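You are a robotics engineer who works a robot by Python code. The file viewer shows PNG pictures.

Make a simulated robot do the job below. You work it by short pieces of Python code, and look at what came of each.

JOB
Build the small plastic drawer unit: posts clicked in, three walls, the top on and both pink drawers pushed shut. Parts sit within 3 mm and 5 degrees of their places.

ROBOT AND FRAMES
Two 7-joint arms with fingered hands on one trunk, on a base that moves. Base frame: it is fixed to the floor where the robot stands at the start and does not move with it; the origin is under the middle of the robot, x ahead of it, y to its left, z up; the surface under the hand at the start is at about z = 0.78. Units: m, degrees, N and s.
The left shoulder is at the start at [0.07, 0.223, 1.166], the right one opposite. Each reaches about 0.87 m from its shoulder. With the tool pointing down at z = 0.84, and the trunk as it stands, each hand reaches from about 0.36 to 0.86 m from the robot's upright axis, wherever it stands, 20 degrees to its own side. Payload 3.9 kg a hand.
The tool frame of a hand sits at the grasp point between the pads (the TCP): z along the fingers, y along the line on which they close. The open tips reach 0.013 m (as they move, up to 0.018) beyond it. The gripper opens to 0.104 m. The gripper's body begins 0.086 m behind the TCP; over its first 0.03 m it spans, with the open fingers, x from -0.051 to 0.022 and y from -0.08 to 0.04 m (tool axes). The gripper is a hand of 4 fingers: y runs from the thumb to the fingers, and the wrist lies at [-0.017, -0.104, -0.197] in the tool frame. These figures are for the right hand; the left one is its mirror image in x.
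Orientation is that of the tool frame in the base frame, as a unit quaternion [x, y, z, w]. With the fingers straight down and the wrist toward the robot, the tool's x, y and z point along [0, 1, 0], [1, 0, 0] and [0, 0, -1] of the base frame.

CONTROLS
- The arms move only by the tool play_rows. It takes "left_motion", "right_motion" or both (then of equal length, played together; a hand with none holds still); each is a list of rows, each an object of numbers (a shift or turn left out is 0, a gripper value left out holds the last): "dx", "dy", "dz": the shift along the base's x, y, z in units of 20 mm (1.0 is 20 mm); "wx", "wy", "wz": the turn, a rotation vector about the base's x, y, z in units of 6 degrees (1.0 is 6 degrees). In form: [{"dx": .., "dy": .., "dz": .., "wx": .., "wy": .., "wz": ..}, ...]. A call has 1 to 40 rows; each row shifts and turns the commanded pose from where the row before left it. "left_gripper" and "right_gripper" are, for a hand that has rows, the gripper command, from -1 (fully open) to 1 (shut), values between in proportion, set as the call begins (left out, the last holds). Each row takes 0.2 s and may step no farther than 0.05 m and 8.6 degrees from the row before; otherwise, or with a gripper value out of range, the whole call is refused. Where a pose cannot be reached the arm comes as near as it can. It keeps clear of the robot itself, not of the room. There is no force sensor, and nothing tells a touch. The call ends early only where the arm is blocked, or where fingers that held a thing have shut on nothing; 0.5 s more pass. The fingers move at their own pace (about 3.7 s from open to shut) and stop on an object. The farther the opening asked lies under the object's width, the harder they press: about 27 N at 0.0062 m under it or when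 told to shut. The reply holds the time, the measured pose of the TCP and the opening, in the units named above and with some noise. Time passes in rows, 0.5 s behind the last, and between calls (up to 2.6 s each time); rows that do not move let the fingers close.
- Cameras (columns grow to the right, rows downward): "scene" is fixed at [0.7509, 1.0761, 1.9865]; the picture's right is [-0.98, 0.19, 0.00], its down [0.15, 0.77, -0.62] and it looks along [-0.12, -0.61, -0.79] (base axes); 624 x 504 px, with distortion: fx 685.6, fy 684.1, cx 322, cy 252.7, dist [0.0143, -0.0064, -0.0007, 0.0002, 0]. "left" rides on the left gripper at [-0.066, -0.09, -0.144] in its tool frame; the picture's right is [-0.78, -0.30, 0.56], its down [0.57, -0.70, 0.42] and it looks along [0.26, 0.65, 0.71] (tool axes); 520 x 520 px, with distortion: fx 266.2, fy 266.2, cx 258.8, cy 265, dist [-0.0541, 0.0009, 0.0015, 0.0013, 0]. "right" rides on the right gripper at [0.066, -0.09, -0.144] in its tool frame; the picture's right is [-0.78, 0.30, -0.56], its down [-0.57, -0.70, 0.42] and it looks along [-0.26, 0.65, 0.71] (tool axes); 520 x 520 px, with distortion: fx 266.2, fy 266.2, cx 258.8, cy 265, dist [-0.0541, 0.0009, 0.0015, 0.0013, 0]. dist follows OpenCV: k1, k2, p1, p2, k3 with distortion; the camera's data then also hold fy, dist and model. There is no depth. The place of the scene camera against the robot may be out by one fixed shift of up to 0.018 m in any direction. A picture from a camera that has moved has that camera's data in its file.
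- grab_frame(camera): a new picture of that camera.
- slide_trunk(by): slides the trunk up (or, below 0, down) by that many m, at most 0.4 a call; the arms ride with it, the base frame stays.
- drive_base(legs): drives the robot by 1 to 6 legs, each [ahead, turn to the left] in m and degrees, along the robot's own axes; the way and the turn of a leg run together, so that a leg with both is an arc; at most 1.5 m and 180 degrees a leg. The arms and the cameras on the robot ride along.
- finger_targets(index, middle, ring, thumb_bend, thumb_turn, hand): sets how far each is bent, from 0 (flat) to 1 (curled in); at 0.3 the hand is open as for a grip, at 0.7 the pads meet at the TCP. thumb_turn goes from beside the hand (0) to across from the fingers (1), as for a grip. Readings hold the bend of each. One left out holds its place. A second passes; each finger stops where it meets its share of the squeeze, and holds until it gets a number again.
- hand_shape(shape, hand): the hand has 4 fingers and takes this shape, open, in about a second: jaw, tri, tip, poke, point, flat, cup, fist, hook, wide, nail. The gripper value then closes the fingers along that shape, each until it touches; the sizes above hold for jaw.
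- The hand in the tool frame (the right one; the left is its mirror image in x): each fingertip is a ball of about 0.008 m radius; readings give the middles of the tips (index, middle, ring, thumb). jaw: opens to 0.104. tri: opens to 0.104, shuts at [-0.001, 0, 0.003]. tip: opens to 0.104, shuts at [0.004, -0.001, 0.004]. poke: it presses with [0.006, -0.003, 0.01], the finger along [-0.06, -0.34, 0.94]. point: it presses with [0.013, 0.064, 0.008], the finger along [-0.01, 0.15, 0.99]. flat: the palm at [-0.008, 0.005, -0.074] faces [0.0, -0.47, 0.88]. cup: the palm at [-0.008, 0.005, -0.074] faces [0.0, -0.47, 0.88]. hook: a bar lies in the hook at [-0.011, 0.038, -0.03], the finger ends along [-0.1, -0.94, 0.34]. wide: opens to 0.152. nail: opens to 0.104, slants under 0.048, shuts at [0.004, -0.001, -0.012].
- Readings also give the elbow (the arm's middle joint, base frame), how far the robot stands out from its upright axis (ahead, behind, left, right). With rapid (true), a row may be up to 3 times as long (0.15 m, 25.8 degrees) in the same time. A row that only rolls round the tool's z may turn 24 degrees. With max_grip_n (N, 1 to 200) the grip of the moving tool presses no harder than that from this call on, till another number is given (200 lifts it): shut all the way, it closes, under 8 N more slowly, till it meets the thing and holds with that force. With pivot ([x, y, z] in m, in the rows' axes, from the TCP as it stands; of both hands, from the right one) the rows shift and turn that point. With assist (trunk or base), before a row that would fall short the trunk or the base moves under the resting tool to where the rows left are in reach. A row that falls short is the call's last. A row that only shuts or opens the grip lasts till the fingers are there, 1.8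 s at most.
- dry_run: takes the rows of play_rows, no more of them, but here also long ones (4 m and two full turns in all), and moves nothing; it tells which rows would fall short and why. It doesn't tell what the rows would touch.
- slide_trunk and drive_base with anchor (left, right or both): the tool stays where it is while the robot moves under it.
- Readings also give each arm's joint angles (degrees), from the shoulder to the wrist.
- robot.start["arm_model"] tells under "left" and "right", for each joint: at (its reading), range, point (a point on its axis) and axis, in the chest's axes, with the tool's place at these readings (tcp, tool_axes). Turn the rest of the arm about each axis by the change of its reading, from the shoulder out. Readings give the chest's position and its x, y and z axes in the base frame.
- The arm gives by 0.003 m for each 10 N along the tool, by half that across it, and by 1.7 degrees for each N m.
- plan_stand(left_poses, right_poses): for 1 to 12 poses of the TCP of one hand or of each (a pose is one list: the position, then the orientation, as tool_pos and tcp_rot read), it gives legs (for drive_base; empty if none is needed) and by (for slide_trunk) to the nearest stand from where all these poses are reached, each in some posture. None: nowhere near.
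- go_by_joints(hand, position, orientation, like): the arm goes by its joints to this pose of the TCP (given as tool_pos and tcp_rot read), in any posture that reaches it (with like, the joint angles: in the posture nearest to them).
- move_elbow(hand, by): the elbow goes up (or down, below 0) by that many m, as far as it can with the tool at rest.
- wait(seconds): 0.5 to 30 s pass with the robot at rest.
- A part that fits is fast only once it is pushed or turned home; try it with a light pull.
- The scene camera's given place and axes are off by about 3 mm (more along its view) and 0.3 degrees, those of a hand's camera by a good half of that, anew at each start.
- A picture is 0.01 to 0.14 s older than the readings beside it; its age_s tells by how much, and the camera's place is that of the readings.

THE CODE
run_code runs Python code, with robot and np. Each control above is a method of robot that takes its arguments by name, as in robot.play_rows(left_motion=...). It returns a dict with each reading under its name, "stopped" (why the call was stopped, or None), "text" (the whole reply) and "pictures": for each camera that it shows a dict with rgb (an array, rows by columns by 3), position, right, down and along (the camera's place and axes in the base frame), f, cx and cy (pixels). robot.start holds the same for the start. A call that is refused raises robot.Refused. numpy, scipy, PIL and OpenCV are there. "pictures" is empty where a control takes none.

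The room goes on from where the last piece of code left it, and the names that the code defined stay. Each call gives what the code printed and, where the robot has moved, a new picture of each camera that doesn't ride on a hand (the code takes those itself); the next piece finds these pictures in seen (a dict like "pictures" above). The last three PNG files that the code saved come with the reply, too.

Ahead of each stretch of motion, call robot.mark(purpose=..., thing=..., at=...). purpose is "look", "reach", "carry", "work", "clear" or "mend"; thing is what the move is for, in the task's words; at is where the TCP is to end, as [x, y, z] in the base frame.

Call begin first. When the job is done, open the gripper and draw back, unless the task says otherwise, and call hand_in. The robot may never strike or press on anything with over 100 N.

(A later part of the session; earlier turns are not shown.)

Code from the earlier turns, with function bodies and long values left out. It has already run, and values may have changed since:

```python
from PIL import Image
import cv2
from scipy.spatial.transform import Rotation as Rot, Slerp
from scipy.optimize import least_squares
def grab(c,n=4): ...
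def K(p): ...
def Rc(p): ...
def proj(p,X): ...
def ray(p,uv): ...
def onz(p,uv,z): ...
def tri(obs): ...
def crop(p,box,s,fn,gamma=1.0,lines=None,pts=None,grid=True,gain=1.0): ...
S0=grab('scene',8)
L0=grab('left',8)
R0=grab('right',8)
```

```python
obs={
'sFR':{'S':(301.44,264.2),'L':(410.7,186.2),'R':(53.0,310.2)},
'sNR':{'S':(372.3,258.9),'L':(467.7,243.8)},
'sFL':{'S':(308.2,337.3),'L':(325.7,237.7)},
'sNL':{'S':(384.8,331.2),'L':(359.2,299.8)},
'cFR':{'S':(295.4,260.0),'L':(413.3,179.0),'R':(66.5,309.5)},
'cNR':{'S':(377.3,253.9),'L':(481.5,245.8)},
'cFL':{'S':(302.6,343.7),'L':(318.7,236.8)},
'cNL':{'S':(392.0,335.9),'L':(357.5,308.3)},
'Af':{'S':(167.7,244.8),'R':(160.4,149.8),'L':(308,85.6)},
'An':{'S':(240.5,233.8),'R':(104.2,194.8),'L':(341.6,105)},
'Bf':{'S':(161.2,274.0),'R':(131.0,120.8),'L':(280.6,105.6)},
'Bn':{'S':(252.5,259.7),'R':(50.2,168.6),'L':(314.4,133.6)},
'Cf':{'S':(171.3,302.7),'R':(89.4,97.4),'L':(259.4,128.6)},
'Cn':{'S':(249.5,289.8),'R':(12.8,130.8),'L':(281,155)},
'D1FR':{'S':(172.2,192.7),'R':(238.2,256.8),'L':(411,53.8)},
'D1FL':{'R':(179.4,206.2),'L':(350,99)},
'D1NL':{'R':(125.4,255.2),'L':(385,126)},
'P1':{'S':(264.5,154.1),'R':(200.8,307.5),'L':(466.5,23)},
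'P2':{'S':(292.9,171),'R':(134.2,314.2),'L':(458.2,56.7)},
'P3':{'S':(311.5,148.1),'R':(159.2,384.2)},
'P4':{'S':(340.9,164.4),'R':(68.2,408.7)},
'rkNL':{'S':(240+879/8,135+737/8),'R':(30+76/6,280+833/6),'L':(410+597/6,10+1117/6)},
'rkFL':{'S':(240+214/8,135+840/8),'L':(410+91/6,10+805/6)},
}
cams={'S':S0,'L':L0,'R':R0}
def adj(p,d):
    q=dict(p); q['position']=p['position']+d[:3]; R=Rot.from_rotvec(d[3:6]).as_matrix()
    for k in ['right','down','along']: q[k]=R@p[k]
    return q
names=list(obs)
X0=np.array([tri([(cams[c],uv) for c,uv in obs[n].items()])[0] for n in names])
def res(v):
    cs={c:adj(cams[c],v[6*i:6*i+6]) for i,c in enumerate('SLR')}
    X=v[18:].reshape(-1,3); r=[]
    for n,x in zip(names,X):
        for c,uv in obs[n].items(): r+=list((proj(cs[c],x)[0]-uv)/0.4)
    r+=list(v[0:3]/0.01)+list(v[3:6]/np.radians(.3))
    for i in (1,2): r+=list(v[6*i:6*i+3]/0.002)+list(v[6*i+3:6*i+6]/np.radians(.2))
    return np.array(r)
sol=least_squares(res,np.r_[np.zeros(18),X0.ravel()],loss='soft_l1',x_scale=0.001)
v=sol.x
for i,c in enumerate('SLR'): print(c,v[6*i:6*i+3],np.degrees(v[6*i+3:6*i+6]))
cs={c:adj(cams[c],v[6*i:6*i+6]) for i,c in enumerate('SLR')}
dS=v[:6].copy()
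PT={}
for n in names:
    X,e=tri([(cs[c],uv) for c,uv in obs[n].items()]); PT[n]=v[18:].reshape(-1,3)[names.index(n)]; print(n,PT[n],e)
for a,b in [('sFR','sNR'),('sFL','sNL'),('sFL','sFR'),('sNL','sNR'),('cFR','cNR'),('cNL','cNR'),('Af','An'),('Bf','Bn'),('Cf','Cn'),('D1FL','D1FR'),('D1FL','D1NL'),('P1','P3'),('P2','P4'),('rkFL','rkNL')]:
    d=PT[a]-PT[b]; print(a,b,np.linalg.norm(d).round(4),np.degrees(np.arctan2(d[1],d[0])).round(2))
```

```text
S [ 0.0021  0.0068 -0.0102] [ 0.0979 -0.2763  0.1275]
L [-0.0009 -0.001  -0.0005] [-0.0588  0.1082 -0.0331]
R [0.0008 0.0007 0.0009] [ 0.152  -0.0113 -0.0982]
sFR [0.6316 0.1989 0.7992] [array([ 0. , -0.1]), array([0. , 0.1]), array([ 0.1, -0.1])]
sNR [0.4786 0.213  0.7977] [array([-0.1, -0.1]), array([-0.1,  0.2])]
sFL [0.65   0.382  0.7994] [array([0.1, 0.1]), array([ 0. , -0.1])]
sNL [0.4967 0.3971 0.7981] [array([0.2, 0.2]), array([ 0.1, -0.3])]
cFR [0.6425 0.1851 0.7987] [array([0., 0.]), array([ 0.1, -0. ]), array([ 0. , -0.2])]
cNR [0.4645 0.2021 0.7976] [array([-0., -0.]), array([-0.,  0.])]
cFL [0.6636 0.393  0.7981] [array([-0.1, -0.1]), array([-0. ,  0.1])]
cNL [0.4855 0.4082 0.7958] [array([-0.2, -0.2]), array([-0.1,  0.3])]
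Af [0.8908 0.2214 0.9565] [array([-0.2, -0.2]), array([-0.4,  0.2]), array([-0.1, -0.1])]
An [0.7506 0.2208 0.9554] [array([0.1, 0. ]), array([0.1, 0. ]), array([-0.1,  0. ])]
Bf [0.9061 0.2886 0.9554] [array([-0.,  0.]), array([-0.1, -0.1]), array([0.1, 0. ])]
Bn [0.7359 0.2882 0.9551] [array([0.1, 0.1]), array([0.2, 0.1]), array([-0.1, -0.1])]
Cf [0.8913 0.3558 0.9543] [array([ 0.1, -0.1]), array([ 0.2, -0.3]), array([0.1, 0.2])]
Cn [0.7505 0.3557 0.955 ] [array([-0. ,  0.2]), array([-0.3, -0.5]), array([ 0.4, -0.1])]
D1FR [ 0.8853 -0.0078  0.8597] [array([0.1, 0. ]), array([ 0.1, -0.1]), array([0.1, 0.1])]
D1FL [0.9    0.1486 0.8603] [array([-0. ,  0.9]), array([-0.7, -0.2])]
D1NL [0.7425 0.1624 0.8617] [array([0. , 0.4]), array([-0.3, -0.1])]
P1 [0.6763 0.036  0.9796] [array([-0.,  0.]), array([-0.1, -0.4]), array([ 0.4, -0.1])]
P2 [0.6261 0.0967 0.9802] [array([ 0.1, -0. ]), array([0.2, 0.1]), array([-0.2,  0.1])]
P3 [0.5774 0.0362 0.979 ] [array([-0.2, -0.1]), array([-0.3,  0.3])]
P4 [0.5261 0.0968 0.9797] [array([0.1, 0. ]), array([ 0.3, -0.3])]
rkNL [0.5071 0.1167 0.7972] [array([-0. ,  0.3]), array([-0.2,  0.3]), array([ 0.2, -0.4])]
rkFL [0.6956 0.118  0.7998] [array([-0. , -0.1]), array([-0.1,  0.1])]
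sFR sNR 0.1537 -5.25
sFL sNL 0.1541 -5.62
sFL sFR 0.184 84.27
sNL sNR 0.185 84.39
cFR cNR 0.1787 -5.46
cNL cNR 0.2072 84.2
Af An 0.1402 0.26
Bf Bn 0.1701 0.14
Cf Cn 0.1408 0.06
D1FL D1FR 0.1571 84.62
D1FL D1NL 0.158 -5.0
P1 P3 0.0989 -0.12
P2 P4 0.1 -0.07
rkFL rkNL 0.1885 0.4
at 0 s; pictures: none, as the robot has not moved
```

```python
S=cs['S'];L=cs['L'];R_=cs['R']
def rect(p,c,u,v,hw,hh,res=0.0001,gamma=0.6,tick=0.005,norm=True):
    c=np.array(c,float);u=np.array(u,float);v=np.array(v,float)
    a=np.arange(-hw,hw,res);b=np.arange(-hh,hh,res)
    A,B=np.meshgrid(a,b);P=c+A[...,None]*u+B[...,None]*v
    uv=proj(p,P.reshape(-1,3)).reshape(A.shape+(2,)).astype(np.float32)
    im=cv2.remap(p['rgb'].astype(np.float32),uv[...,0],uv[...,1],cv2.INTER_CUBIC)
    im=np.clip(im/255,0,1)**gamma
    if norm: im=(im-im.min())/(im.max()-im.min()+1e-9)
    im=np.ascontiguousarray((im*255).astype(np.uint8))
    for i in range(-int(hw/tick),int(hw/tick)+1):
        for j in range(-int(hh/tick),int(hh/tick)+1):
            cv2.circle(im,(int(round((i*tick+hw)/res)),int(round((j*tick+hh)/res))),2 if (i or j) else 3,(0,255,0) if (i and j) else (255,0,0),-1)
    return im
def save(fn,*ims):
    h=max(i.shape[0] for i in ims)
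    Image.fromarray(np.hstack([np.pad(i,((0,h-i.shape[0]),(0,4),(0,0))) for i in ims])).save(fn)
ex=np.array([1.,0,0]);ey=np.array([0,1.,0]);ez=np.array([0,0,1.])
def Rz(a): return Rot.from_euler('z',a,degrees=True).as_matrix()
def Rx(a): return Rot.from_euler('x',a,degrees=True).as_matrix()
def Ry(a): return Rot.from_euler('y',a,degrees=True).as_matrix()
Rb=Rz(-5.6)
save('a.png',rect(R_,[*PT['P4'][:2],0.968],-ey,-ex,.02,.02),rect(R_,[*PT['P3'][:2],0.968],-ey,-ex,.02,.02),rect(R_,PT['sFR'],-Rb[:,1],-Rb[:,0],.02,.02))
# heights
def onvert(p,uv,xy):
    d=ray(p,uv);o=p['position'];t=((np.array(xy)-o[:2])@d[:2])/(d[:2]@d[:2]);X=o+t*d;return X[2],np.linalg.norm(X[:2]-xy)
print('base bottom',onvert(S,(302.8,347.6),PT['cFL'][:2]),onvert(S,(391.4,339.9),PT['cNL'][:2]))
print('rack bottom',onvert(S,(240+216/8,135+879/8),PT['rkFL'][:2]))
print('D1 bottom',onvert(L,(200+961/5,45+544/5),PT['D1NL'][:2]),onvert(R_,(593/5,85+933/5),PT['D1NL'][:2]))
zt=0.786
for n,uv in dict(tabNL=(498,448.5),tabN2=(455,325),tabN3=(346,33),tabF=(156,325),tabF2=(142,56)).items(): print(n,onz(S,uv,zt))
for n,o in dict(lidFR=[(S,(150+862/4,325+116/4)),(L,(310+104/6,165+761/6))],lidNR=[(S,(150+1213/4,325+56/4)),(L,(383.5,384))],lidNL=[(S,(150+1356/4,325+446/4)),(L,(270.5,439.5))],
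  D2FR=[(S,(150+64/4,325+178/4)),(L,(200+263/5,45+641/5))],D2FL=[(S,(150+52/4,325+510/4)),(L,(200+45/5,45+820/5))],D2NR=[(S,(150+415/4,325+146/4)),(L,(200+335/5,45+828/5))],
  hub=[(S,(305,92)),(R_,(302,497))],ledA=[(R_,(553/5,85+744/5)),(L,(200+822/5,45+432/5))],ledC=[(R_,(46/5,85+396/5)),(L,(200+467/5,45+714/5)),(S,(150+610/6,175+892/6))],
  wrack=[(R_,(462/5,85+905/5)),(L,(200+905/5,45+570/5)),(S,(150+657/6,175+545/6))]).items(): print(n,*tri(o))
save('b.png',rect(S,[0.65,0.2,zt],-ey,-ex,.6,.35,res=0.001,tick=0.1,gamma=0.8))
save('c.png',rect(L,[*PT['P2'][:2],0.88],Rz(-40)@-ey,-ez,.03,.11,res=0.0002,tick=0.01),rect(S,[PT['P2'][0],PT['P2'][1]+.01,0.88],-ex,-ez,.03,.11,res=0.0002,tick=0.01),rect(R_,[0.82,0.219,0.88],ex,-ez,.09,.11,res=0.0002,tick=0.01,gamma=1))
```

```text
base bottom (np.float64(0.7824511846043787), np.float64(0.00014660973178120875)) (np.float64(0.7797979667928792), np.float64(0.0005041412879024233))
rack bottom (np.float64(0.7822334021107689), np.float64(0.0005477058340636964))
D1 bottom (np.float64(0.7854797507151251), np.float64(0.0007329260629771948)) (np.float64(0.797541019937029), np.float64(0.0003277919971842446))
tabNL [0.3556 0.6677 0.786 ]
tabN2 [0.3508 0.4028 0.786 ]
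tabN3 [ 0.3547 -0.6264  0.786 ]
tabF [0.9481 0.2852 0.786 ]
tabF2 [ 0.9469 -0.6313  0.786 ]
lidFR [0.5458 0.4378 0.7937] [array([0.2, 0.1]), array([ 0. , -0.2])]
lidNR [0.3661 0.4368 0.7915] [array([0., 0.]), array([ 0., -0.])]
lidNL [0.3668 0.6469 0.7961] [array([0.2, 0. ]), array([ 0. , -0.2])]
D2FR [0.9221 0.435  0.8599] [array([0.1, 0.1]), array([ 0. , -0.1])]
D2FL [0.9347 0.5925 0.8572] [array([0.7, 0.9]), array([ 0.1, -0.7])]
D2NR [0.7627 0.4502 0.8608] [array([0.1, 0.2]), array([ 0. , -0.2])]
hub [ 0.5422 -0.2493  0.8962] [array([-0.2, -0.2]), array([-0.4,  0.2])]
ledA [0.7528 0.199  0.8744] [array([0. , 0.4]), array([-0.3, -0.1])]
ledC [0.7557 0.3749 0.8716] [array([0.4, 0.6]), array([-0.4, -0.2]), array([0.3, 0.1])]
wrack [0.7202 0.1982 0.8148] [array([ 0.9, -1. ]), array([0.3, 0.4]), array([0.6, 0. ])]
at 0 s; pictures: a.png, b.png, c.png
```

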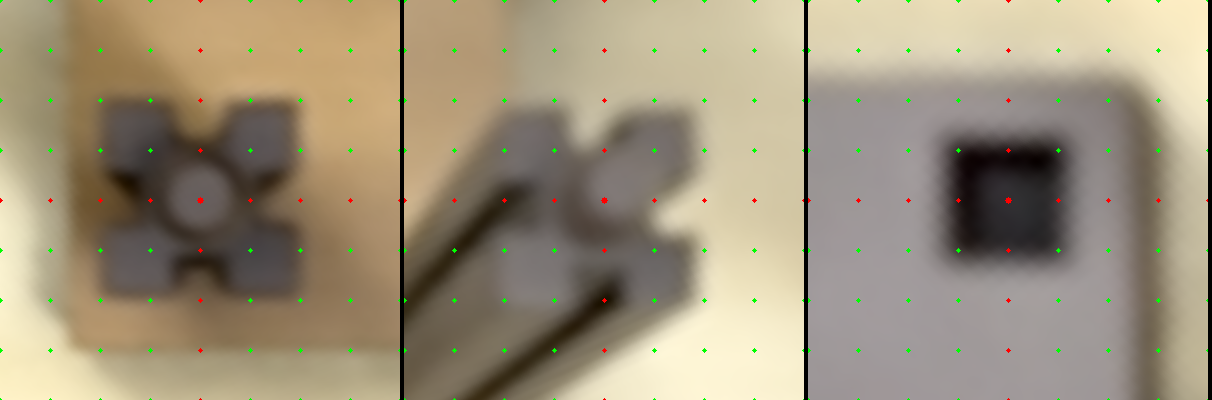

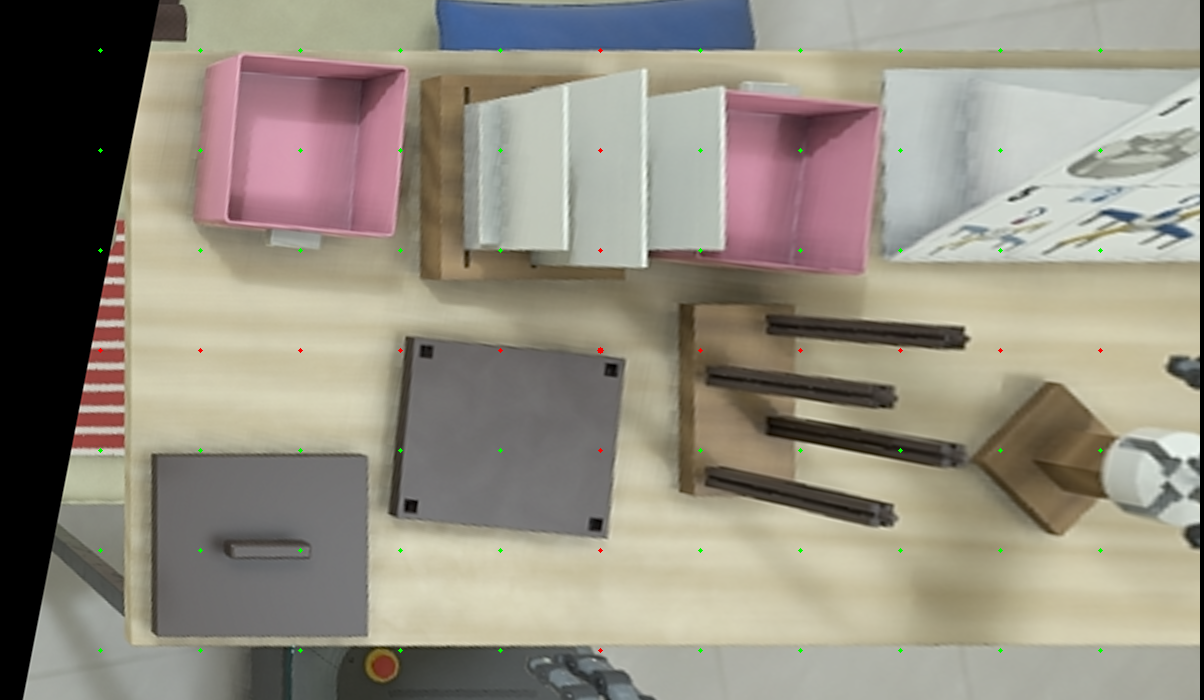

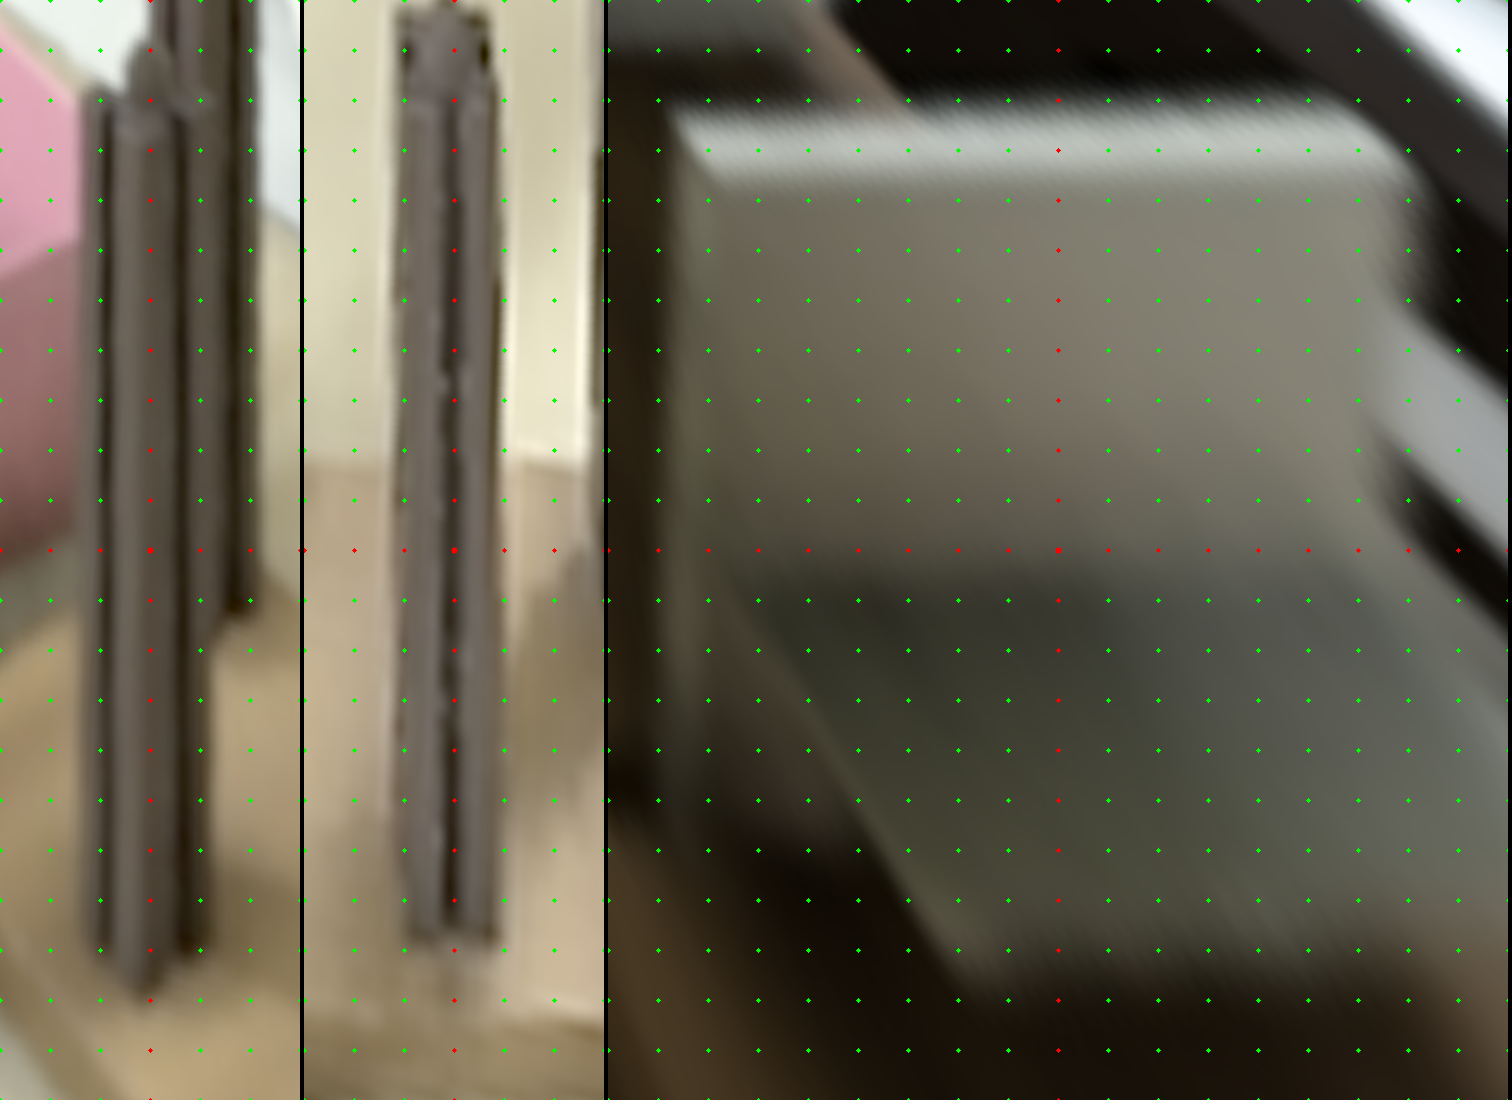

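```python
AM=robot.start['arm_model']
def fk(h,q,full=False):
    m=AM[h];R=np.eye(3);t=np.zeros(3);pts=[];axs=[]
    for i in range(7):
        a=np.array(m['axis'][i]);a=a/np.linalg.norm(a);p=np.array(m['point'][i])
        pts.append(R@p+t);axs.append(R@a)
        Ri=cv2.Rodrigues(a*np.radians(q[i]-m['at'][i]))[0]
        t=R@(p-Ri@p)+t;R=R@Ri
    P=R@np.array(m['tcp'])+t;O=R@np.array(m['tool_axes']).T
    return (P,O,np.array(pts),np.array(axs)) if full else (P,O)
def ik(h,P,O,q0,it=80,center=0.1):
    rg=np.array(AM[h]['range']);q=np.array(q0,float);mid=rg.mean(1);hw=(rg[:,1]-rg[:,0])/2
    for k in range(it):
        p,o,pts,axs=fk(h,q,True)
        e=np.r_[P-p,0.3*cv2.Rodrigues(O@o.T)[0].ravel()]
        J=np.vstack([np.cross(axs,p-pts).T,0.3*axs.T])
        Jp=J.T@np.linalg.inv(J@J.T+1e-4*np.eye(6))
        g=-((q-mid)/hw)**7*center*(k<it-8)
        dq=Jp@e+(np.eye(7)-Jp@J)@g
        dq*=min(1,0.3/(np.abs(dq).max()+1e-9))
        q=np.clip(q+np.degrees(dq),rg[:,0],rg[:,1])
    return q,np.linalg.norm(e),np.minimum(q-rg[:,0],rg[:,1]-q).min()
RD=np.array([[0,1,0],[1,0,0],[0,0,-1.]])
for h in ['left','right']:
    p=np.array(AM[h]['point']);print(np.linalg.norm(p[3]-p[1]),np.linalg.norm(p[5]-p[3]),RD.T@(p[5]-AM[h]['tcp']))
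rng=np.random.default_rng(0)
def best(h,P,O,chest,n=3,hd=0):
    rg=np.array(AM[h]['range']);out=[]
    for i in range(n):
        q0=AM[h]['at'] if i==0 else ([40,20,0,80,0,30,0] if i==1 else rng.uniform(rg[:,0]*.6+rg[:,1]*.4-20,rg[:,0]*.4+rg[:,1]*.6+20))
        q,e,m=ik(h,Rz(-hd)@(np.array(P)-chest),Rz(-hd)@O,q0,50,0.3)
        out.append((m if e<0.002 else -e*1000,q))
    return max(out,key=lambda a:a[0])
T={'P1':([.676,.036,.945],0),'P4':([.526,.097,.945],0),'P1hi':([.676,.036,1.14],0),'FL':([.65,.382,.945],-5.6),'NL':([.497,.397,.945],-5.6),'NR':([.479,.213,.945],-5.6),
'wA-':([.82,.221,.935],-90),'wC-':([.82,.356,.935],-90),'wChi-':([.82,.356,1.13],-90),'wA+':([.82,.221,.935],90),'wC+':([.82,.356,.935],90),'wLhi-':([.573,.39,1.13],-95.6),'wRhi-':([.555,.206,1.13],-95.6),'wRhi+':([.555,.206,1.13],84.4),'wBhi':([.64,.29,1.13],-5.6),
'lid':([.456,.542,.81],0),'lidon':([.564,.298,1.0],-5.6),'D2':([.77,.53,.84],-5.6),'Din':([.305,.323,.86],-5.6),'Din2':([.305,.323,.95],-5.6),'D1':([.893,.07,.84],-5.6),'D1s-':([.86,.152,.84],-95.6),'D1s+':([.85,0,.84],84.4)}
chs=[np.array(c) for c in [(0,0,1.167),(0,0,1.3),(0.15,0,1.3),(0.2,0,1.25),(0.2,0.2,1.25)]]
for n,(P,y) in T.items():
    print(n.ljust(6),' | '.join(' '.join('%5.0f'%best(h,P,Rz(y)@RD,c)[0] for h in ['left','right']) for c in chs))
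print(onz(S,(465,330),0.3),onz(S,(440,255),0.3),onz(S,(583,320),0.3))
```

```text
0.2906835736673127 0.3525366505769294 [ 0.0168 -0.1045 -0.1965]
0.2906732529834832 0.3426317264936217 [-0.0169 -0.1044 -0.1965]
P1        37    54 |    46    45 |    31    37 |    22    37 |    21    18
P4        13    47 |    32    42 |    10    36 |    -5    29 |    13   -10
P1hi      33    40 |    35    50 |    15    42 |     5    35 |    33    17
FL        48  -187 |    57  -208 |    26  -172 |    14  -100 |     9    30
NL        18  -154 |    27  -186 |     5  -174 |   -53  -175 |  -172    18
NR         4    31 |    17    20 |   -45    14 |  -243    14 |     5    13
wA-     -109  -238 |  -128  -265 |    33  -272 |    49  -172 |    55     6
wC-     -118  -322 |  -152  -385 |   -24  -322 |    33  -281 |    54   -83
wChi-   -139  -296 |  -120  -346 |    12  -246 |    22  -220 |    41  -102
wA+      -68  -178 |   -94  -218 |    10  -272 |     9   -17 |     3    48
wC+      -65  -265 |   -87  -292 |    18  -180 |    15  -118 |     8    25
wLhi-     11  -257 |    23  -262 |    29  -238 |    21  -237 |    25     6
wRhi-     30  -111 |    41   -84 |    18     4 |    23     5 |    20    18
wRhi+     15    45 |    20    43 |     0    32 |   -63    25 |     2     1
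wBhi      37   -38 |    37   -45 |     6    17 |   -17    22 |   -45    36
lid       39  -350 |    55  -432 |    37  -628 |    28  -577 |     6  -148
lidon     21     8 |    27   -27 |     1     9 |  -111    10 |    -8    32
D2       -48  -367 |  -115  -403 |    55  -386 |    63  -359 |    42  -143
Din     -123   -24 |    11  -119 |   -30  -124 |   -88   -92 |     1    27
Din2    -232     8 |   -63   -53 |  -135  -139 |   -64   -85 |  -139    21
D1      -118  -136 |  -127  -170 |    32   -38 |    44    30 |    17    47
D1s-    -154  -274 |  -196  -291 |   -62  -183 |    30  -132 |   -19   -22
D1s+    -145  -153 |  -177  -388 |   -70   -47 |   -19    27 |  -171    30
[0.1639 0.1467 0.3   ] [ 0.1537 -0.1279  0.3   ] [-0.1784  0.1796  0.3   ]
at 0 s; pictures: none, as the robot has not moved
```

```python
from scipy.ndimage import map_coordinates
import itertools
def bedges(lo,hi):
    E=[]
    for ax in range(3):
        o=[i for i in range(3) if i!=ax]
        for a in (0,1):
            for b in (0,1):
                p=np.array(lo,float);p[o[0]]=(lo,hi)[a][o[0]];p[o[1]]=(lo,hi)[b][o[1]];q=p.copy();q[ax]=hi[ax];E.append([p,q])
    return E
def loop(P): return [[np.array(P[i],float),np.array(P[(i+1)%len(P)],float)] for i in range(len(P))]
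class Ob:
    def __init__(s,p,R,boxes,edges=None):
        s.p=np.array(p,float);s.R=np.array(R);s.boxes=np.array(boxes,float)
        e=edges if edges is not None else sum([bedges(*b) for b in boxes],[])
        s.E=np.array(e,float).reshape(-1,2,3)@s.R.T+s.p
def visible(c,X,obs_,eps=0.00015):
    ok=np.ones(len(X),bool)
    for o in obs_:
        Xl=(X-o.p)@o.R;cl=(c-o.p)@o.R;d=cl-Xl;d[np.abs(d)<1e-9]=1e-9
        for lo,hi in o.boxes:
            t1=(lo+eps-Xl)/d;t2=(hi-eps-Xl)/d
            tn=np.minimum(t1,t2).max(1);tf=np.maximum(t1,t2).min(1)
            ok&=~((tn<tf)&(tf>0)&(tn<1))
    return ok
SX,SY=0.077,0.092
def m_base(p,yaw,sx=SX,sy=SY,mg=0.012,hs=0.006,th=0.016,bottom=False):
    lo=[-sx-mg,-sy-mg,-th];hi=[sx+mg,sy+mg,0]
    E=bedges(lo,hi) if bottom else loop([[lo[0],lo[1],0],[hi[0],lo[1],0],[hi[0],hi[1],0],[lo[0],hi[1],0]])
    for a in(-sx,sx):
        for b in(-sy,sy): E+=loop([[a-hs,b-hs,0],[a+hs,b-hs,0],[a+hs,b+hs,0],[a-hs,b+hs,0]])
    return Ob(p,Rz(yaw),[[lo,hi]],E)
PH=0.170
def m_post(p,R,w=0.010,H=None,g=0.0027,full=False,bottom=True):
    H=H or PH
    B=[[[-.006,-.006,0],[.006,.006,H]],[[-.004,-.004,H],[.004,.004,H+.01]]];E=[]
    for a in(-1,1):
        for b in(-1,1):
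            B.append([[min(a*g,a*w),min(b*g,b*w),0],[max(a*g,a*w),max(b*g,b*w),H]])
            E.append([[a*w,b*w,0],[a*w,b*w,H]])
            for z in ((0,H) if bottom else (H,)): E+=[[[a*w,b*w,z],[a*g,b*w,z]],[[a*w,b*w,z],[a*w,b*g,z]]]
    return Ob(p,R,B,sum([bedges(*b) for b in B[2:]],[]) if full else E)
def samples(p,objs,occ=(),step=3.,margin=1.5,sil=False):
    E=np.concatenate([o.E for o in objs]);I=[];Tt=[]
    ok=(((E.reshape(-1,3)-p['position'])@p['along'])>0.02).reshape(-1,2).all(1)
    uv=proj(p,E.reshape(-1,3)).reshape(-1,2,2)
    for i in range(len(E)):
        l=min(np.linalg.norm(uv[i,0]-uv[i,1]),900)
        if l<2*margin or not ok[i]: continue
        n=int((l-2*margin)/step)+1
        t=np.linspace(margin/l,1-margin/l,n) if n>1 else [0.5]
        I+=[i]*n;Tt+=list(t)
    I=np.array(I,int);Tt=np.array(Tt)[:,None];X=E[I,0]*(1-Tt)+E[I,1]*Tt
    u=proj(p,X);H,W=p['rgb'].shape[:2]
    Xc=(X-p['position'])@Rc(p).T
    ok=visible(p['position'],X,list(objs)+list(occ))&(u[:,0]>4)&(u[:,1]>4)&(u[:,0]<W-5)&(u[:,1]<H-5)&(np.hypot(Xc[:,0],Xc[:,1])<1.8*Xc[:,2])
    if p.get('mask') is not None: ok&=~p['mask'][np.clip(u[:,1].round().astype(int),0,H-1),np.clip(u[:,0].round().astype(int),0,W-1)]
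    I=I[ok];Tt=Tt[ok];X=X[ok];u=u[ok]
    if len(I)==0: return I,Tt,u,u
    t=proj(p,X+(E[I,1]-E[I,0])*1e-3)-u;t/=np.linalg.norm(t,axis=1)[:,None]
    return I,Tt,u,np.stack([-t[:,1],t[:,0]],1)
def findedge(p,u,n,w):
    s=np.arange(-w-.5,w+.51,.25);t=np.stack([n[:,1],-n[:,0]],1)
    prof=0;im=p['rgb'].astype(np.float32)
    for k in(-1,0,1):
        P=(u[:,None]+s[None,:,None]*n[:,None]+k*0.8*t[:,None]).astype(np.float32)
        prof=prof+cv2.remap(im,P[...,0],P[...,1],cv2.INTER_CUBIC)/3
    g=np.linalg.norm(prof[:,4:]-prof[:,:-4],axis=2)/1.732;sc=s[2:-2]
    j=np.argmax(g,1);ok=(j>0)&(j<len(sc)-1);gm=g.max(1)
    wt=np.clip(g-0.75*gm[:,None],0,None)*(np.abs(sc[None]-sc[j][:,None])<1.6)
    off=(wt*sc).sum(1)/(wt.sum(1)+1e-9)
    return off,gm*ok
def fit(model,x0,sig,ws=(3,2,2),minG=6,step=3.,verbose=True,extra=None,prior=None,capG=20):
    x0=np.array(x0,float);sig=np.array(sig,float);x=x0.copy();pr=x0 if prior is None else np.array(prior,float)
    for w in ws:
        M=[]
        for p,objs,occ in model(x):
            I,Tt,u,n=samples(p,objs,occ,step)
            if len(I)==0: M.append(None);continue
            off,g=findedge(p,u,n,w);ok=g>minG
            M.append((I[ok],Tt[ok],(u+off[:,None]*n)[ok],n[ok],np.minimum(g[ok]/capG,1)) if ok.any() else None)
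        def rr(x,parts=False):
            r=[]
            for (p,objs,occ),m in zip(model(x),M):
                if m is None: r.append(np.zeros(1));continue
                I,Tt,ut,n,wt=m;E=np.concatenate([o.E for o in objs]);X=E[I,0]*(1-Tt)+E[I,1]*Tt
                r.append(((proj(p,X)-ut)*n).sum(1)*wt)
            return r if parts else np.concatenate(r)
        for it in range(4):
            r=rr(x);J=np.stack([(rr(x+np.eye(len(x))[i]*sig[i]*1e-3)-r)/1e-3 for i in range(len(x))],1)
            d=np.zeros(len(x));z=(x-pr)/sig
            for k in range(6):
                e=r+J@d;W=1/(1+(e/(0.18*w))**2)/0.6**2
                Hh=J.T@(J*W[:,None])+np.eye(len(x));d=np.linalg.solve(Hh,-J.T@(W*r)-z)
            x=x+d*sig
            if np.abs(J@d).max()<0.03: break
    sd=np.sqrt(np.diag(np.linalg.inv(Hh)))*sig
    if verbose: print('n,med|r|',[(len(r),round(float(np.median(np.abs(r))),2)) for r in rr(x,True)])
    return x,sd
def over(p,objs,fn=None,occ=(),box=None,s=None,gamma=0.6,pad=12,size=900,step=None):
    u=samples(p,objs,occ,1.,0.01)[2]
    if box is None:
        if len(u)==0: return np.zeros((10,10,3),np.uint8)
        box=(int(u[:,0].min()-pad),int(u[:,1].min()-pad),int(u[:,0].max()+pad),int(u[:,1].max()+pad))
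    s=s or min(size/max(box[2]-box[0],box[3]-box[1]),14)
    u=samples(p,objs,occ,step or 7/s,0.01)[2]
    a=crop(p,box,s,None,gamma)
    for q in (u-box[:2])*s: cv2.circle(a,(int(q[0]*16),int(q[1]*16)),14,(0,255,0),-1,cv2.LINE_AA,4)
    if fn: Image.fromarray(a).save(fn)
    return a
# camera corrections, in each camera's own axes
CAL={}
for i,(c,nm) in enumerate(zip('SLR',['scene','left','right'])):
    Rm=Rc(cams[c]);CAL[nm]=np.r_[Rm@v[6*i:6*i+3],Rm@v[6*i+3:6*i+6]]
def cal(p,d=None):
    d=CAL[p['name']] if d is None else d;Rm=Rc(p);q=dict(p);q['position']=p['position']+Rm.T@d[:3]
    R=cv2.Rodrigues(Rm.T@d[3:6])[0]
    q['right'],q['down'],q['along']=Rm@R.T
    return q
def mdl(x):
    ob=[m_base(x[:3],x[3],x[4],x[5],x[6],x[7])]+[m_post([x[8+2*i],x[9+2*i],x[16]],Rz(x[19]),x[17],x[18],bottom=True) for i in range(4)]
    return [(cal(p),ob,[]) for p in (S0,L0,R0)]
x0=np.r_[.5642,.2978,.7985,-5.6,SX,SY,.012,.006,np.ravel([PT['P%d'%i][:2] for i in (1,2,3,4)]),.799,.01,.17,0]
x,sd=fit(mdl,x0,[.003]*3+[1]+[.002]*4+[.003]*8+[.003,.001,.003,1])
print(x,sd*1000,sep='\n')
for (p,o,_),f in zip(mdl(x),'abc'): over(p,o,f+'.png',size=1100)
r=robot.grab_frame(camera='right');print(r.keys())
print([robot.grab_frame(camera='right')['pictures']['right']['position'] for i in range(4)])
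```

```text
n,med|r| [(344, 0.2), (294, 0.08), (205, 0.15)]
[ 0.5641  0.2976  0.7984 -5.6474  0.0771  0.092   0.013   0.0062  0.6767  0.0378  0.6266  0.0974  0.5767  0.0371  0.5264  0.0967  0.8007  0.0097
  0.1691 -0.421 ]
[  0.1228   0.1513   0.2599  75.8275   0.2099   0.2156   0.2181   0.1969   0.1831   0.1914   0.1924   0.1722   0.1659   0.2225   0.159    0.1923
   0.6522   0.0544   0.764  515.5878]
dict_keys(['stopped', 'text', 'taken', 'pictures'])
[array([0.5188, 0.0962, 1.2786]), array([0.5188, 0.0962, 1.2786]), array([0.5188, 0.0962, 1.2786]), array([0.5188, 0.0962, 1.2786])]
at 0 s; pictures: a.png, b.png, c.png
```

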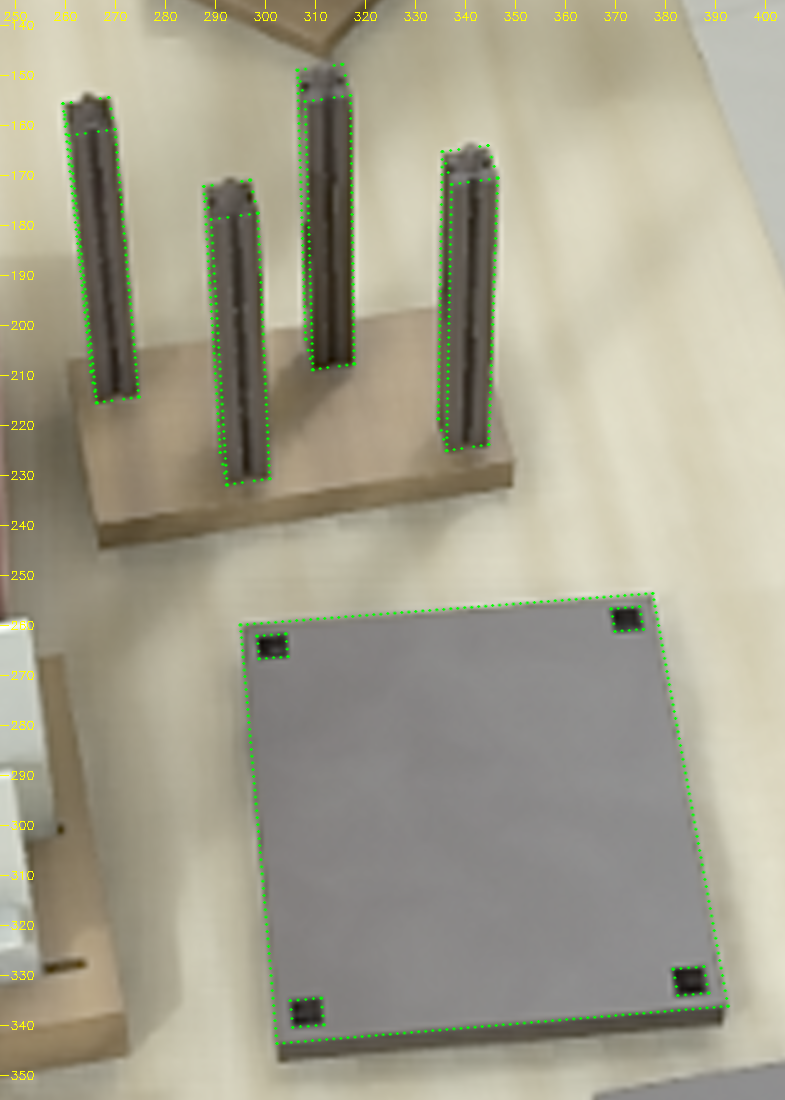

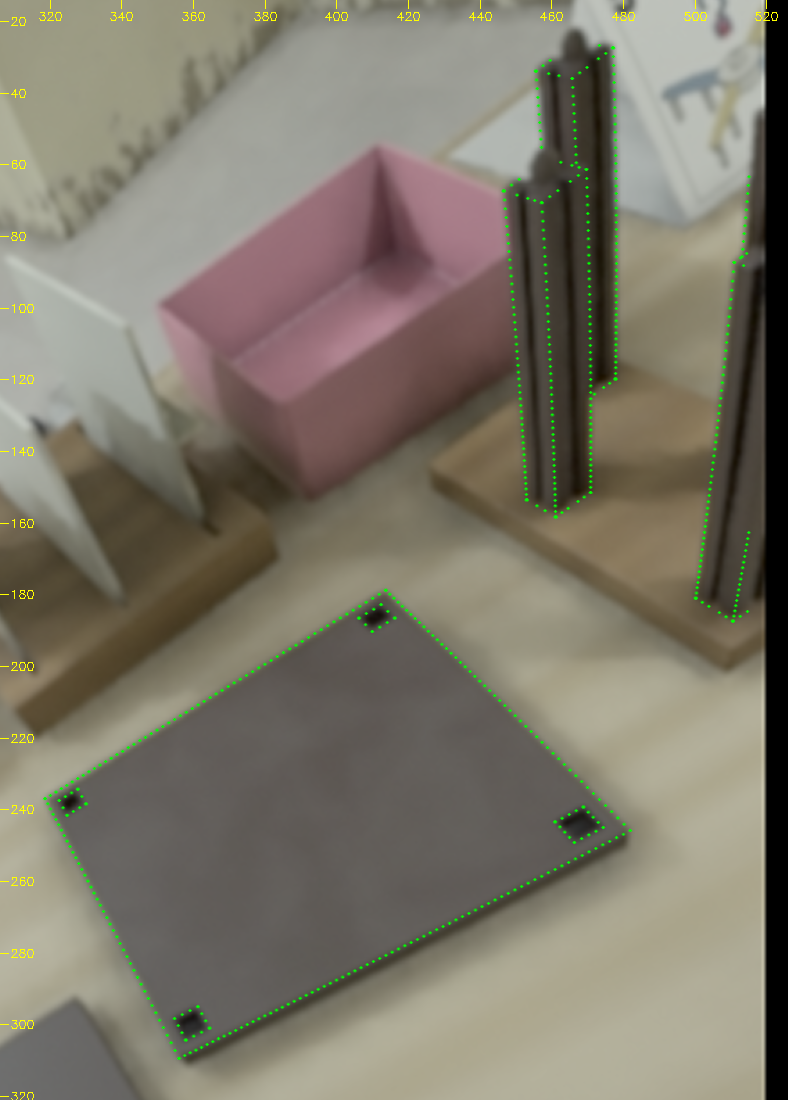

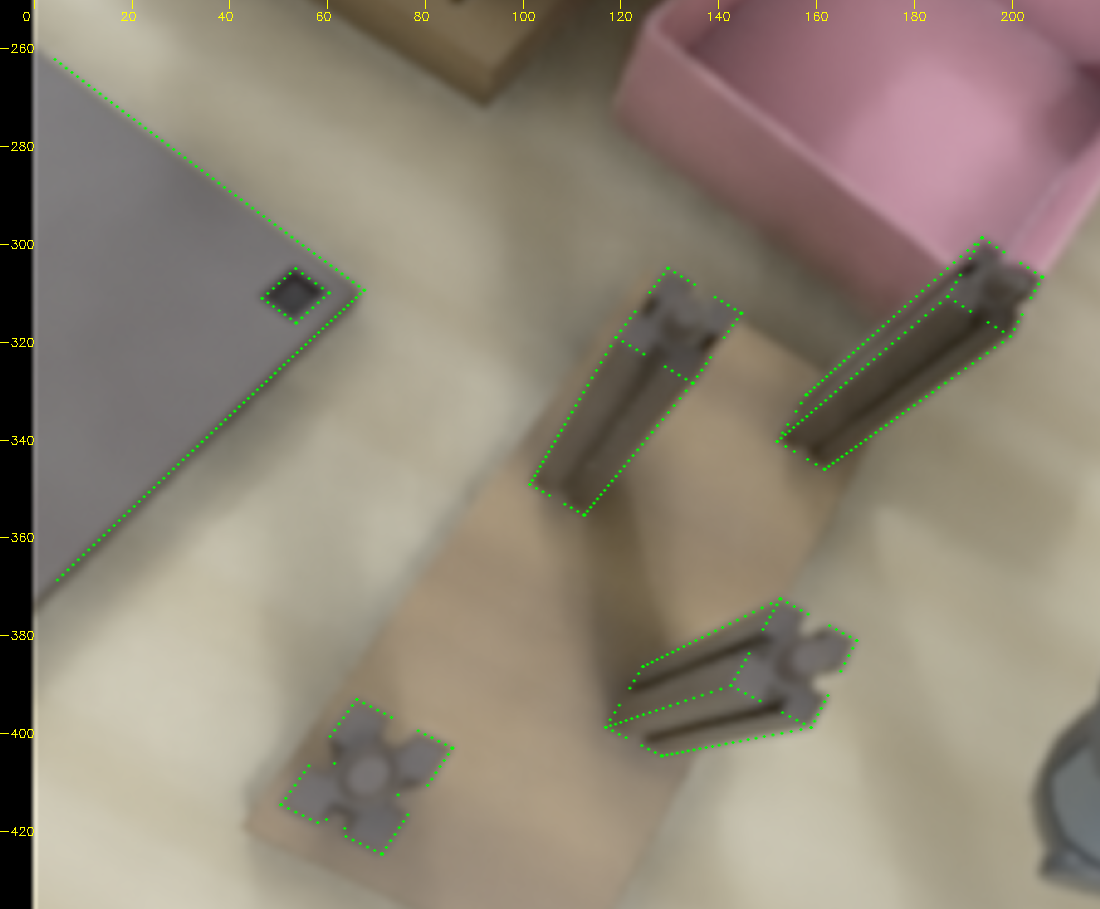

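```python
BASE=np.array([.5641,.2976,.7984,-5.65])
POSTS={'P1':[.6766,.037],'P2':[.6266,.097],'P3':[.5766,.037],'P4':[.5266,.097]}
def m_base(p,yaw,sx=SX,sy=SY,mg=0.013,hs=0.0062,th=0.016,bottom=False,outer=True):
    lo=[-sx-mg,-sy-mg,-th];hi=[sx+mg,sy+mg,0]
    E=bedges(lo,hi) if bottom else loop([[lo[0],lo[1],0],[hi[0],lo[1],0],[hi[0],hi[1],0],[lo[0],hi[1],0]])
    if not outer: E=[]
    for a in(-sx,sx):
        for b in(-sy,sy): E+=loop([[a-hs,b-hs,0],[a+hs,b-hs,0],[a+hs,b+hs,0],[a-hs,b+hs,0]])
    return Ob(p,Rz(yaw),[[lo,hi]],E)
def U(x,y,z=0,B=None):
    B=BASE if B is None else B
    return B[:3]+Rz(B[3])@np.array([x,y,z])
SK={'FR':(SX,-SY),'NR':(-SX,-SY),'FL':(SX,SY),'NL':(-SX,SY)}
CMD={'left':[np.array([.3845,.4431,1.101]),RD.copy()],'right':[np.array([.6092,.0308,1.1353]),RD.copy()]}
LAST=dict(robot.start)
def gv(w): return float(np.clip(1-2*w/0.104,-1,1))
def rv(R): return Rot.from_matrix(R).as_rotvec(degrees=True)
def dense(P0,R0,wps,blend):
    Ps=[P0];Rs=[R0]
    for w in wps:
        if isinstance(w,tuple): Ps.append(np.array(w[0],float));Rs.append(w[1])
        else: Ps.append(np.array(w,float));Rs.append(None)
    if Rs[-1] is None: Rs[-1]=[r for r in Rs if r is not None][-1]
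    Ls=np.r_[0,np.cumsum([np.linalg.norm(Ps[i+1]-Ps[i])+1e-7 for i in range(len(Ps)-1)])]
    kn=[i for i,r in enumerate(Rs) if r is not None]
    sl=Slerp(Ls[kn],Rot.from_matrix([Rs[i] for i in kn]))
    Q=[np.r_[P,l] for P,l in zip(Ps,Ls)];out=[Q[0]];t=np.linspace(0,1,40)[1:,None]
    for i in range(1,len(Q)):
        if i<len(Q)-1:
            l0=Ls[i]-Ls[i-1];l1=Ls[i+1]-Ls[i];bl=blend[i-1] if isinstance(blend,(list,tuple)) else blend
            a=Q[i]+(Q[i-1]-Q[i])*min(.5,bl/l0);b=Q[i]+(Q[i+1]-Q[i])*min(.5,bl/l1)
            out+=list(out[-1]*(1-t)+a*t);out+=list(a*(1-t)**2+2*Q[i]*t*(1-t)+b*t*t)
        else: out+=list(out[-1]*(1-t)+Q[i]*t)
    out=np.array(out);return out,sl,Ls[-1]
def plan(h,wps,v=0.16,w=32,blend=0.04,n=None,nmin=1,start=None):
    P0,R0=start or CMD[h];out,sl,Lm=dense(P0,R0,wps,blend)
    Rr=sl(np.clip(out[:,3],0,Lm))
    dt=np.maximum(np.linalg.norm(np.diff(out[:,:3],axis=0),axis=1)/v,np.degrees((Rr[1:]*Rr[:-1].inv()).magnitude())/w)+1e-9
    T=np.r_[0,np.cumsum(dt)];N0=T[-1]/0.2
    N=n or max(nmin,int(np.ceil(N0+min(2.0,N0))))
    k=np.arange(N)+.5;sp=np.minimum(1,np.minimum(k,N-k)/2.0);s=np.cumsum(sp)/sp.sum()*T[-1]
    q=np.stack([np.interp(s,T,out[:,i]) for i in range(4)],1)
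    return [(p[:3],r) for p,r in zip(q,sl(np.clip(q[:,3],0,Lm)).as_matrix())]
def torows(h,poses,start=None):
    P,R=start or CMD[h];rows=[]
    for p,r in poses:
        d=(p-P)/0.02;w=rv(r@R.T)/6;P,R=p,r
        rows.append(dict(zip(['dx','dy','dz','wx','wy','wz'],[float(a) for a in np.r_[d,w]])))
    return rows
def pose(h,r=None):
    r=r or LAST;return np.array(r[h+'_tool_pos']),Rot.from_quat(r[h+'_tcp_rot']).as_matrix()
def upd(r):
    LAST.update({k:v for k,v in r.items() if k!='pictures'});return r
def show(h,r=None):
    r=r or LAST;P,R=pose(h,r)
    print(h,'t',r['time'],'pos',P,'err mm',((P-CMD[h][0])*1000).round(1),'deg',rv(R@CMD[h][1].T).round(2),'open',r[h+'_opening'],'q',r[h+'_joint angles'],'stop',r['stopped'])
def tips(h): print(h,'tips',LAST[h+'_fingertips'],'bend',LAST[h+'_bend'])
def play(left=None,right=None,lg=None,rg=None,dry=False,**kw):
    ps={h:list(p) for h,p in (('left',left),('right',right)) if p is not None}
    N=max(len(p) for p in ps.values())
    for h in ps: ps[h]+= [ps[h][-1]]*(N-len(ps[h]))
    if dry:
        st=int(np.ceil(N/40));idx=list(range(N-1,-1,-st))[::-1]
        r=robot.dry_run(**{h+'_motion':torows(h,[p[i] for i in idx]) for h,p in ps.items()});print(N,r['text']);return r
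    for i in range(0,N,40):
        a={h+'_motion':torows(h,p[i:i+40]) for h,p in ps.items()}
        if i==0:
            if lg is not None:a['left_gripper']=lg
            if rg is not None:a['right_gripper']=rg
        r=upd(robot.play_rows(**a,**kw))
        for h,p in ps.items(): CMD[h]=[p[i:i+40][-1][0].copy(),p[i:i+40][-1][1].copy()]
        if r['stopped']: print(r['text']);break
    for h in ps: show(h,r)
    if r['stopped']: raise RuntimeError('stopped: '+str(r['stopped']))
    return r
def move(h,wps,g=None,v=0.16,w=32,blend=0.04,n=None,nmin=1,dry=False,**kw):
    return play(**{h:plan(h,wps,v,w,blend,n,nmin),h[0]+'g':g},dry=dry,**kw)
def grip(h,g,n=1,**kw): return play(**{h:[tuple(CMD[h])]*n,h[0]+'g':g},**kw)
def mark(p,t,at): robot.mark(purpose=p,thing=t,at=[round(float(a),4) for a in at])
move('right',[[.6266,.098,1.02],[.6266,.098,.945],[.6266,.098,.98],([.6316,.2,.98],Rz(-5.6)@RD),[.6316,.2,.94]],dry=True)
mark('reach','post',[.6266,.098,.945])
r=upd(robot.hand_shape(shape='tri',hand='right'));print(r['text'])
```

```text
13 every row is in reach
right fingertips at the last pose, as now bent (base frame): [[0.692, 0.206, 0.937], [0.69, 0.183, 0.936], [0.687, 0.159, 0.94], [0.572, 0.206, 0.939]]
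time: 0.9
left_tool_pos: [0.3846, 0.443, 1.101]
left_tcp_rot: [0.707, 0.708, 0.0, 0.0]
left_opening: 0.1035
left_shape: jaw
left_bend: [0.3, 0.3, 0.3, 0.3, 0.98]
left_fingertips: [[-0.0124, 0.0583, 0.003], [0.0109, 0.0601, 0.0046], [0.0357, 0.0604, -0.0005], [0.0001, -0.0599, 0.001]]
left_joint angles: [-0.8, 51.4, 46.6, 136.8, 70.1, -112.3, 16.1]
left_elbow: [0.0849, 0.4652, 1.0033]
right_tool_pos: [0.6091, 0.031, 1.1354]
right_tcp_rot: [0.707, 0.707, -0.001, 0.0]
right_opening: 0.1039
right_shape: tri
right_bend: [0.3, 0.3, 0.93, 0.3, 0.98]
right_fingertips: [[0.0121, 0.0584, 0.0032], [-0.0106, 0.0596, 0.0044], [-0.0302, -0.0074, -0.0516], [0.0003, -0.0598, 0.0013]]
right_joint angles: [99.7, 41.8, -66.3, 78.5, -108.2, 84.6, -122.2]
right_elbow: [0.3613, -0.2881, 1.2723]
trunk travel left (down, up): [-0.619, 0.321]
robot x, y, heading: [0.0, 0.0014, -0.1]
stands out: [0.687, 0.235, 0.535, 0.36]
chest position: [-0.0006, -0.0002, 1.1668]
chest axes: [[1.0, 0.0, -0.0001], [0.0, 1.0, -0.0001], [0.0001, 0.0001, 1.0]]
at 1 s; pictures: scene
```

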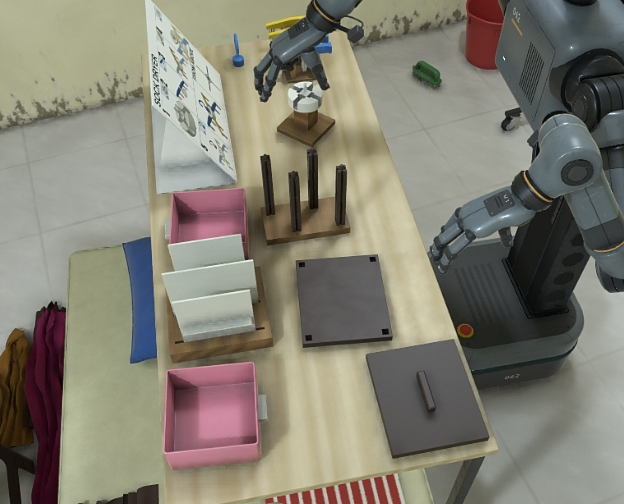

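```python
HIST=[('start',S0),('start',L0),('start',R0)]
def snap(tag,cs=('scene','left','right'),n=4):
    out=[]
    for c in cs:
        p=grab(c,n);p['tag']=tag
        if c!='scene': p['tool']=pose(c)
        HIST.append((tag,p));out.append(p)
    return out
move('right',[[.6266,.098,1.04],[.6266,.098,.998]],g=gv(.046))
S1,R1=snap('overP2',('scene','right'))
rackposts=lambda ks:[m_post([*POSTS[k],.8002],np.eye(3),w=.0098) for k in ks]
ob=[m_base(BASE[:3],BASE[3])]+rackposts(POSTS)
over(cal(R1),ob,'a.png',box=(0,150,400,520),size=1200)
tips('right')
```

```text
right t 2.8 pos [0.6269 0.0983 0.9975] err mm [ 0.3  0.3 -0.5] deg [-0.08  0.08  0.  ] open 0.0455 q [93.4, 27.0, -74.5, 69.9, -117.3, 74.4, -114.2] stop None
right tips [[0.0102, 0.0307, 0.0041], [-0.0109, 0.0307, 0.004], [-0.03, -0.0077, -0.055], [-0.0005, -0.0321, 0.0028]] bend [0.52, 0.52, 0.95, 0.53, 1.0]
at 3 s; pictures: scene, a.png
```

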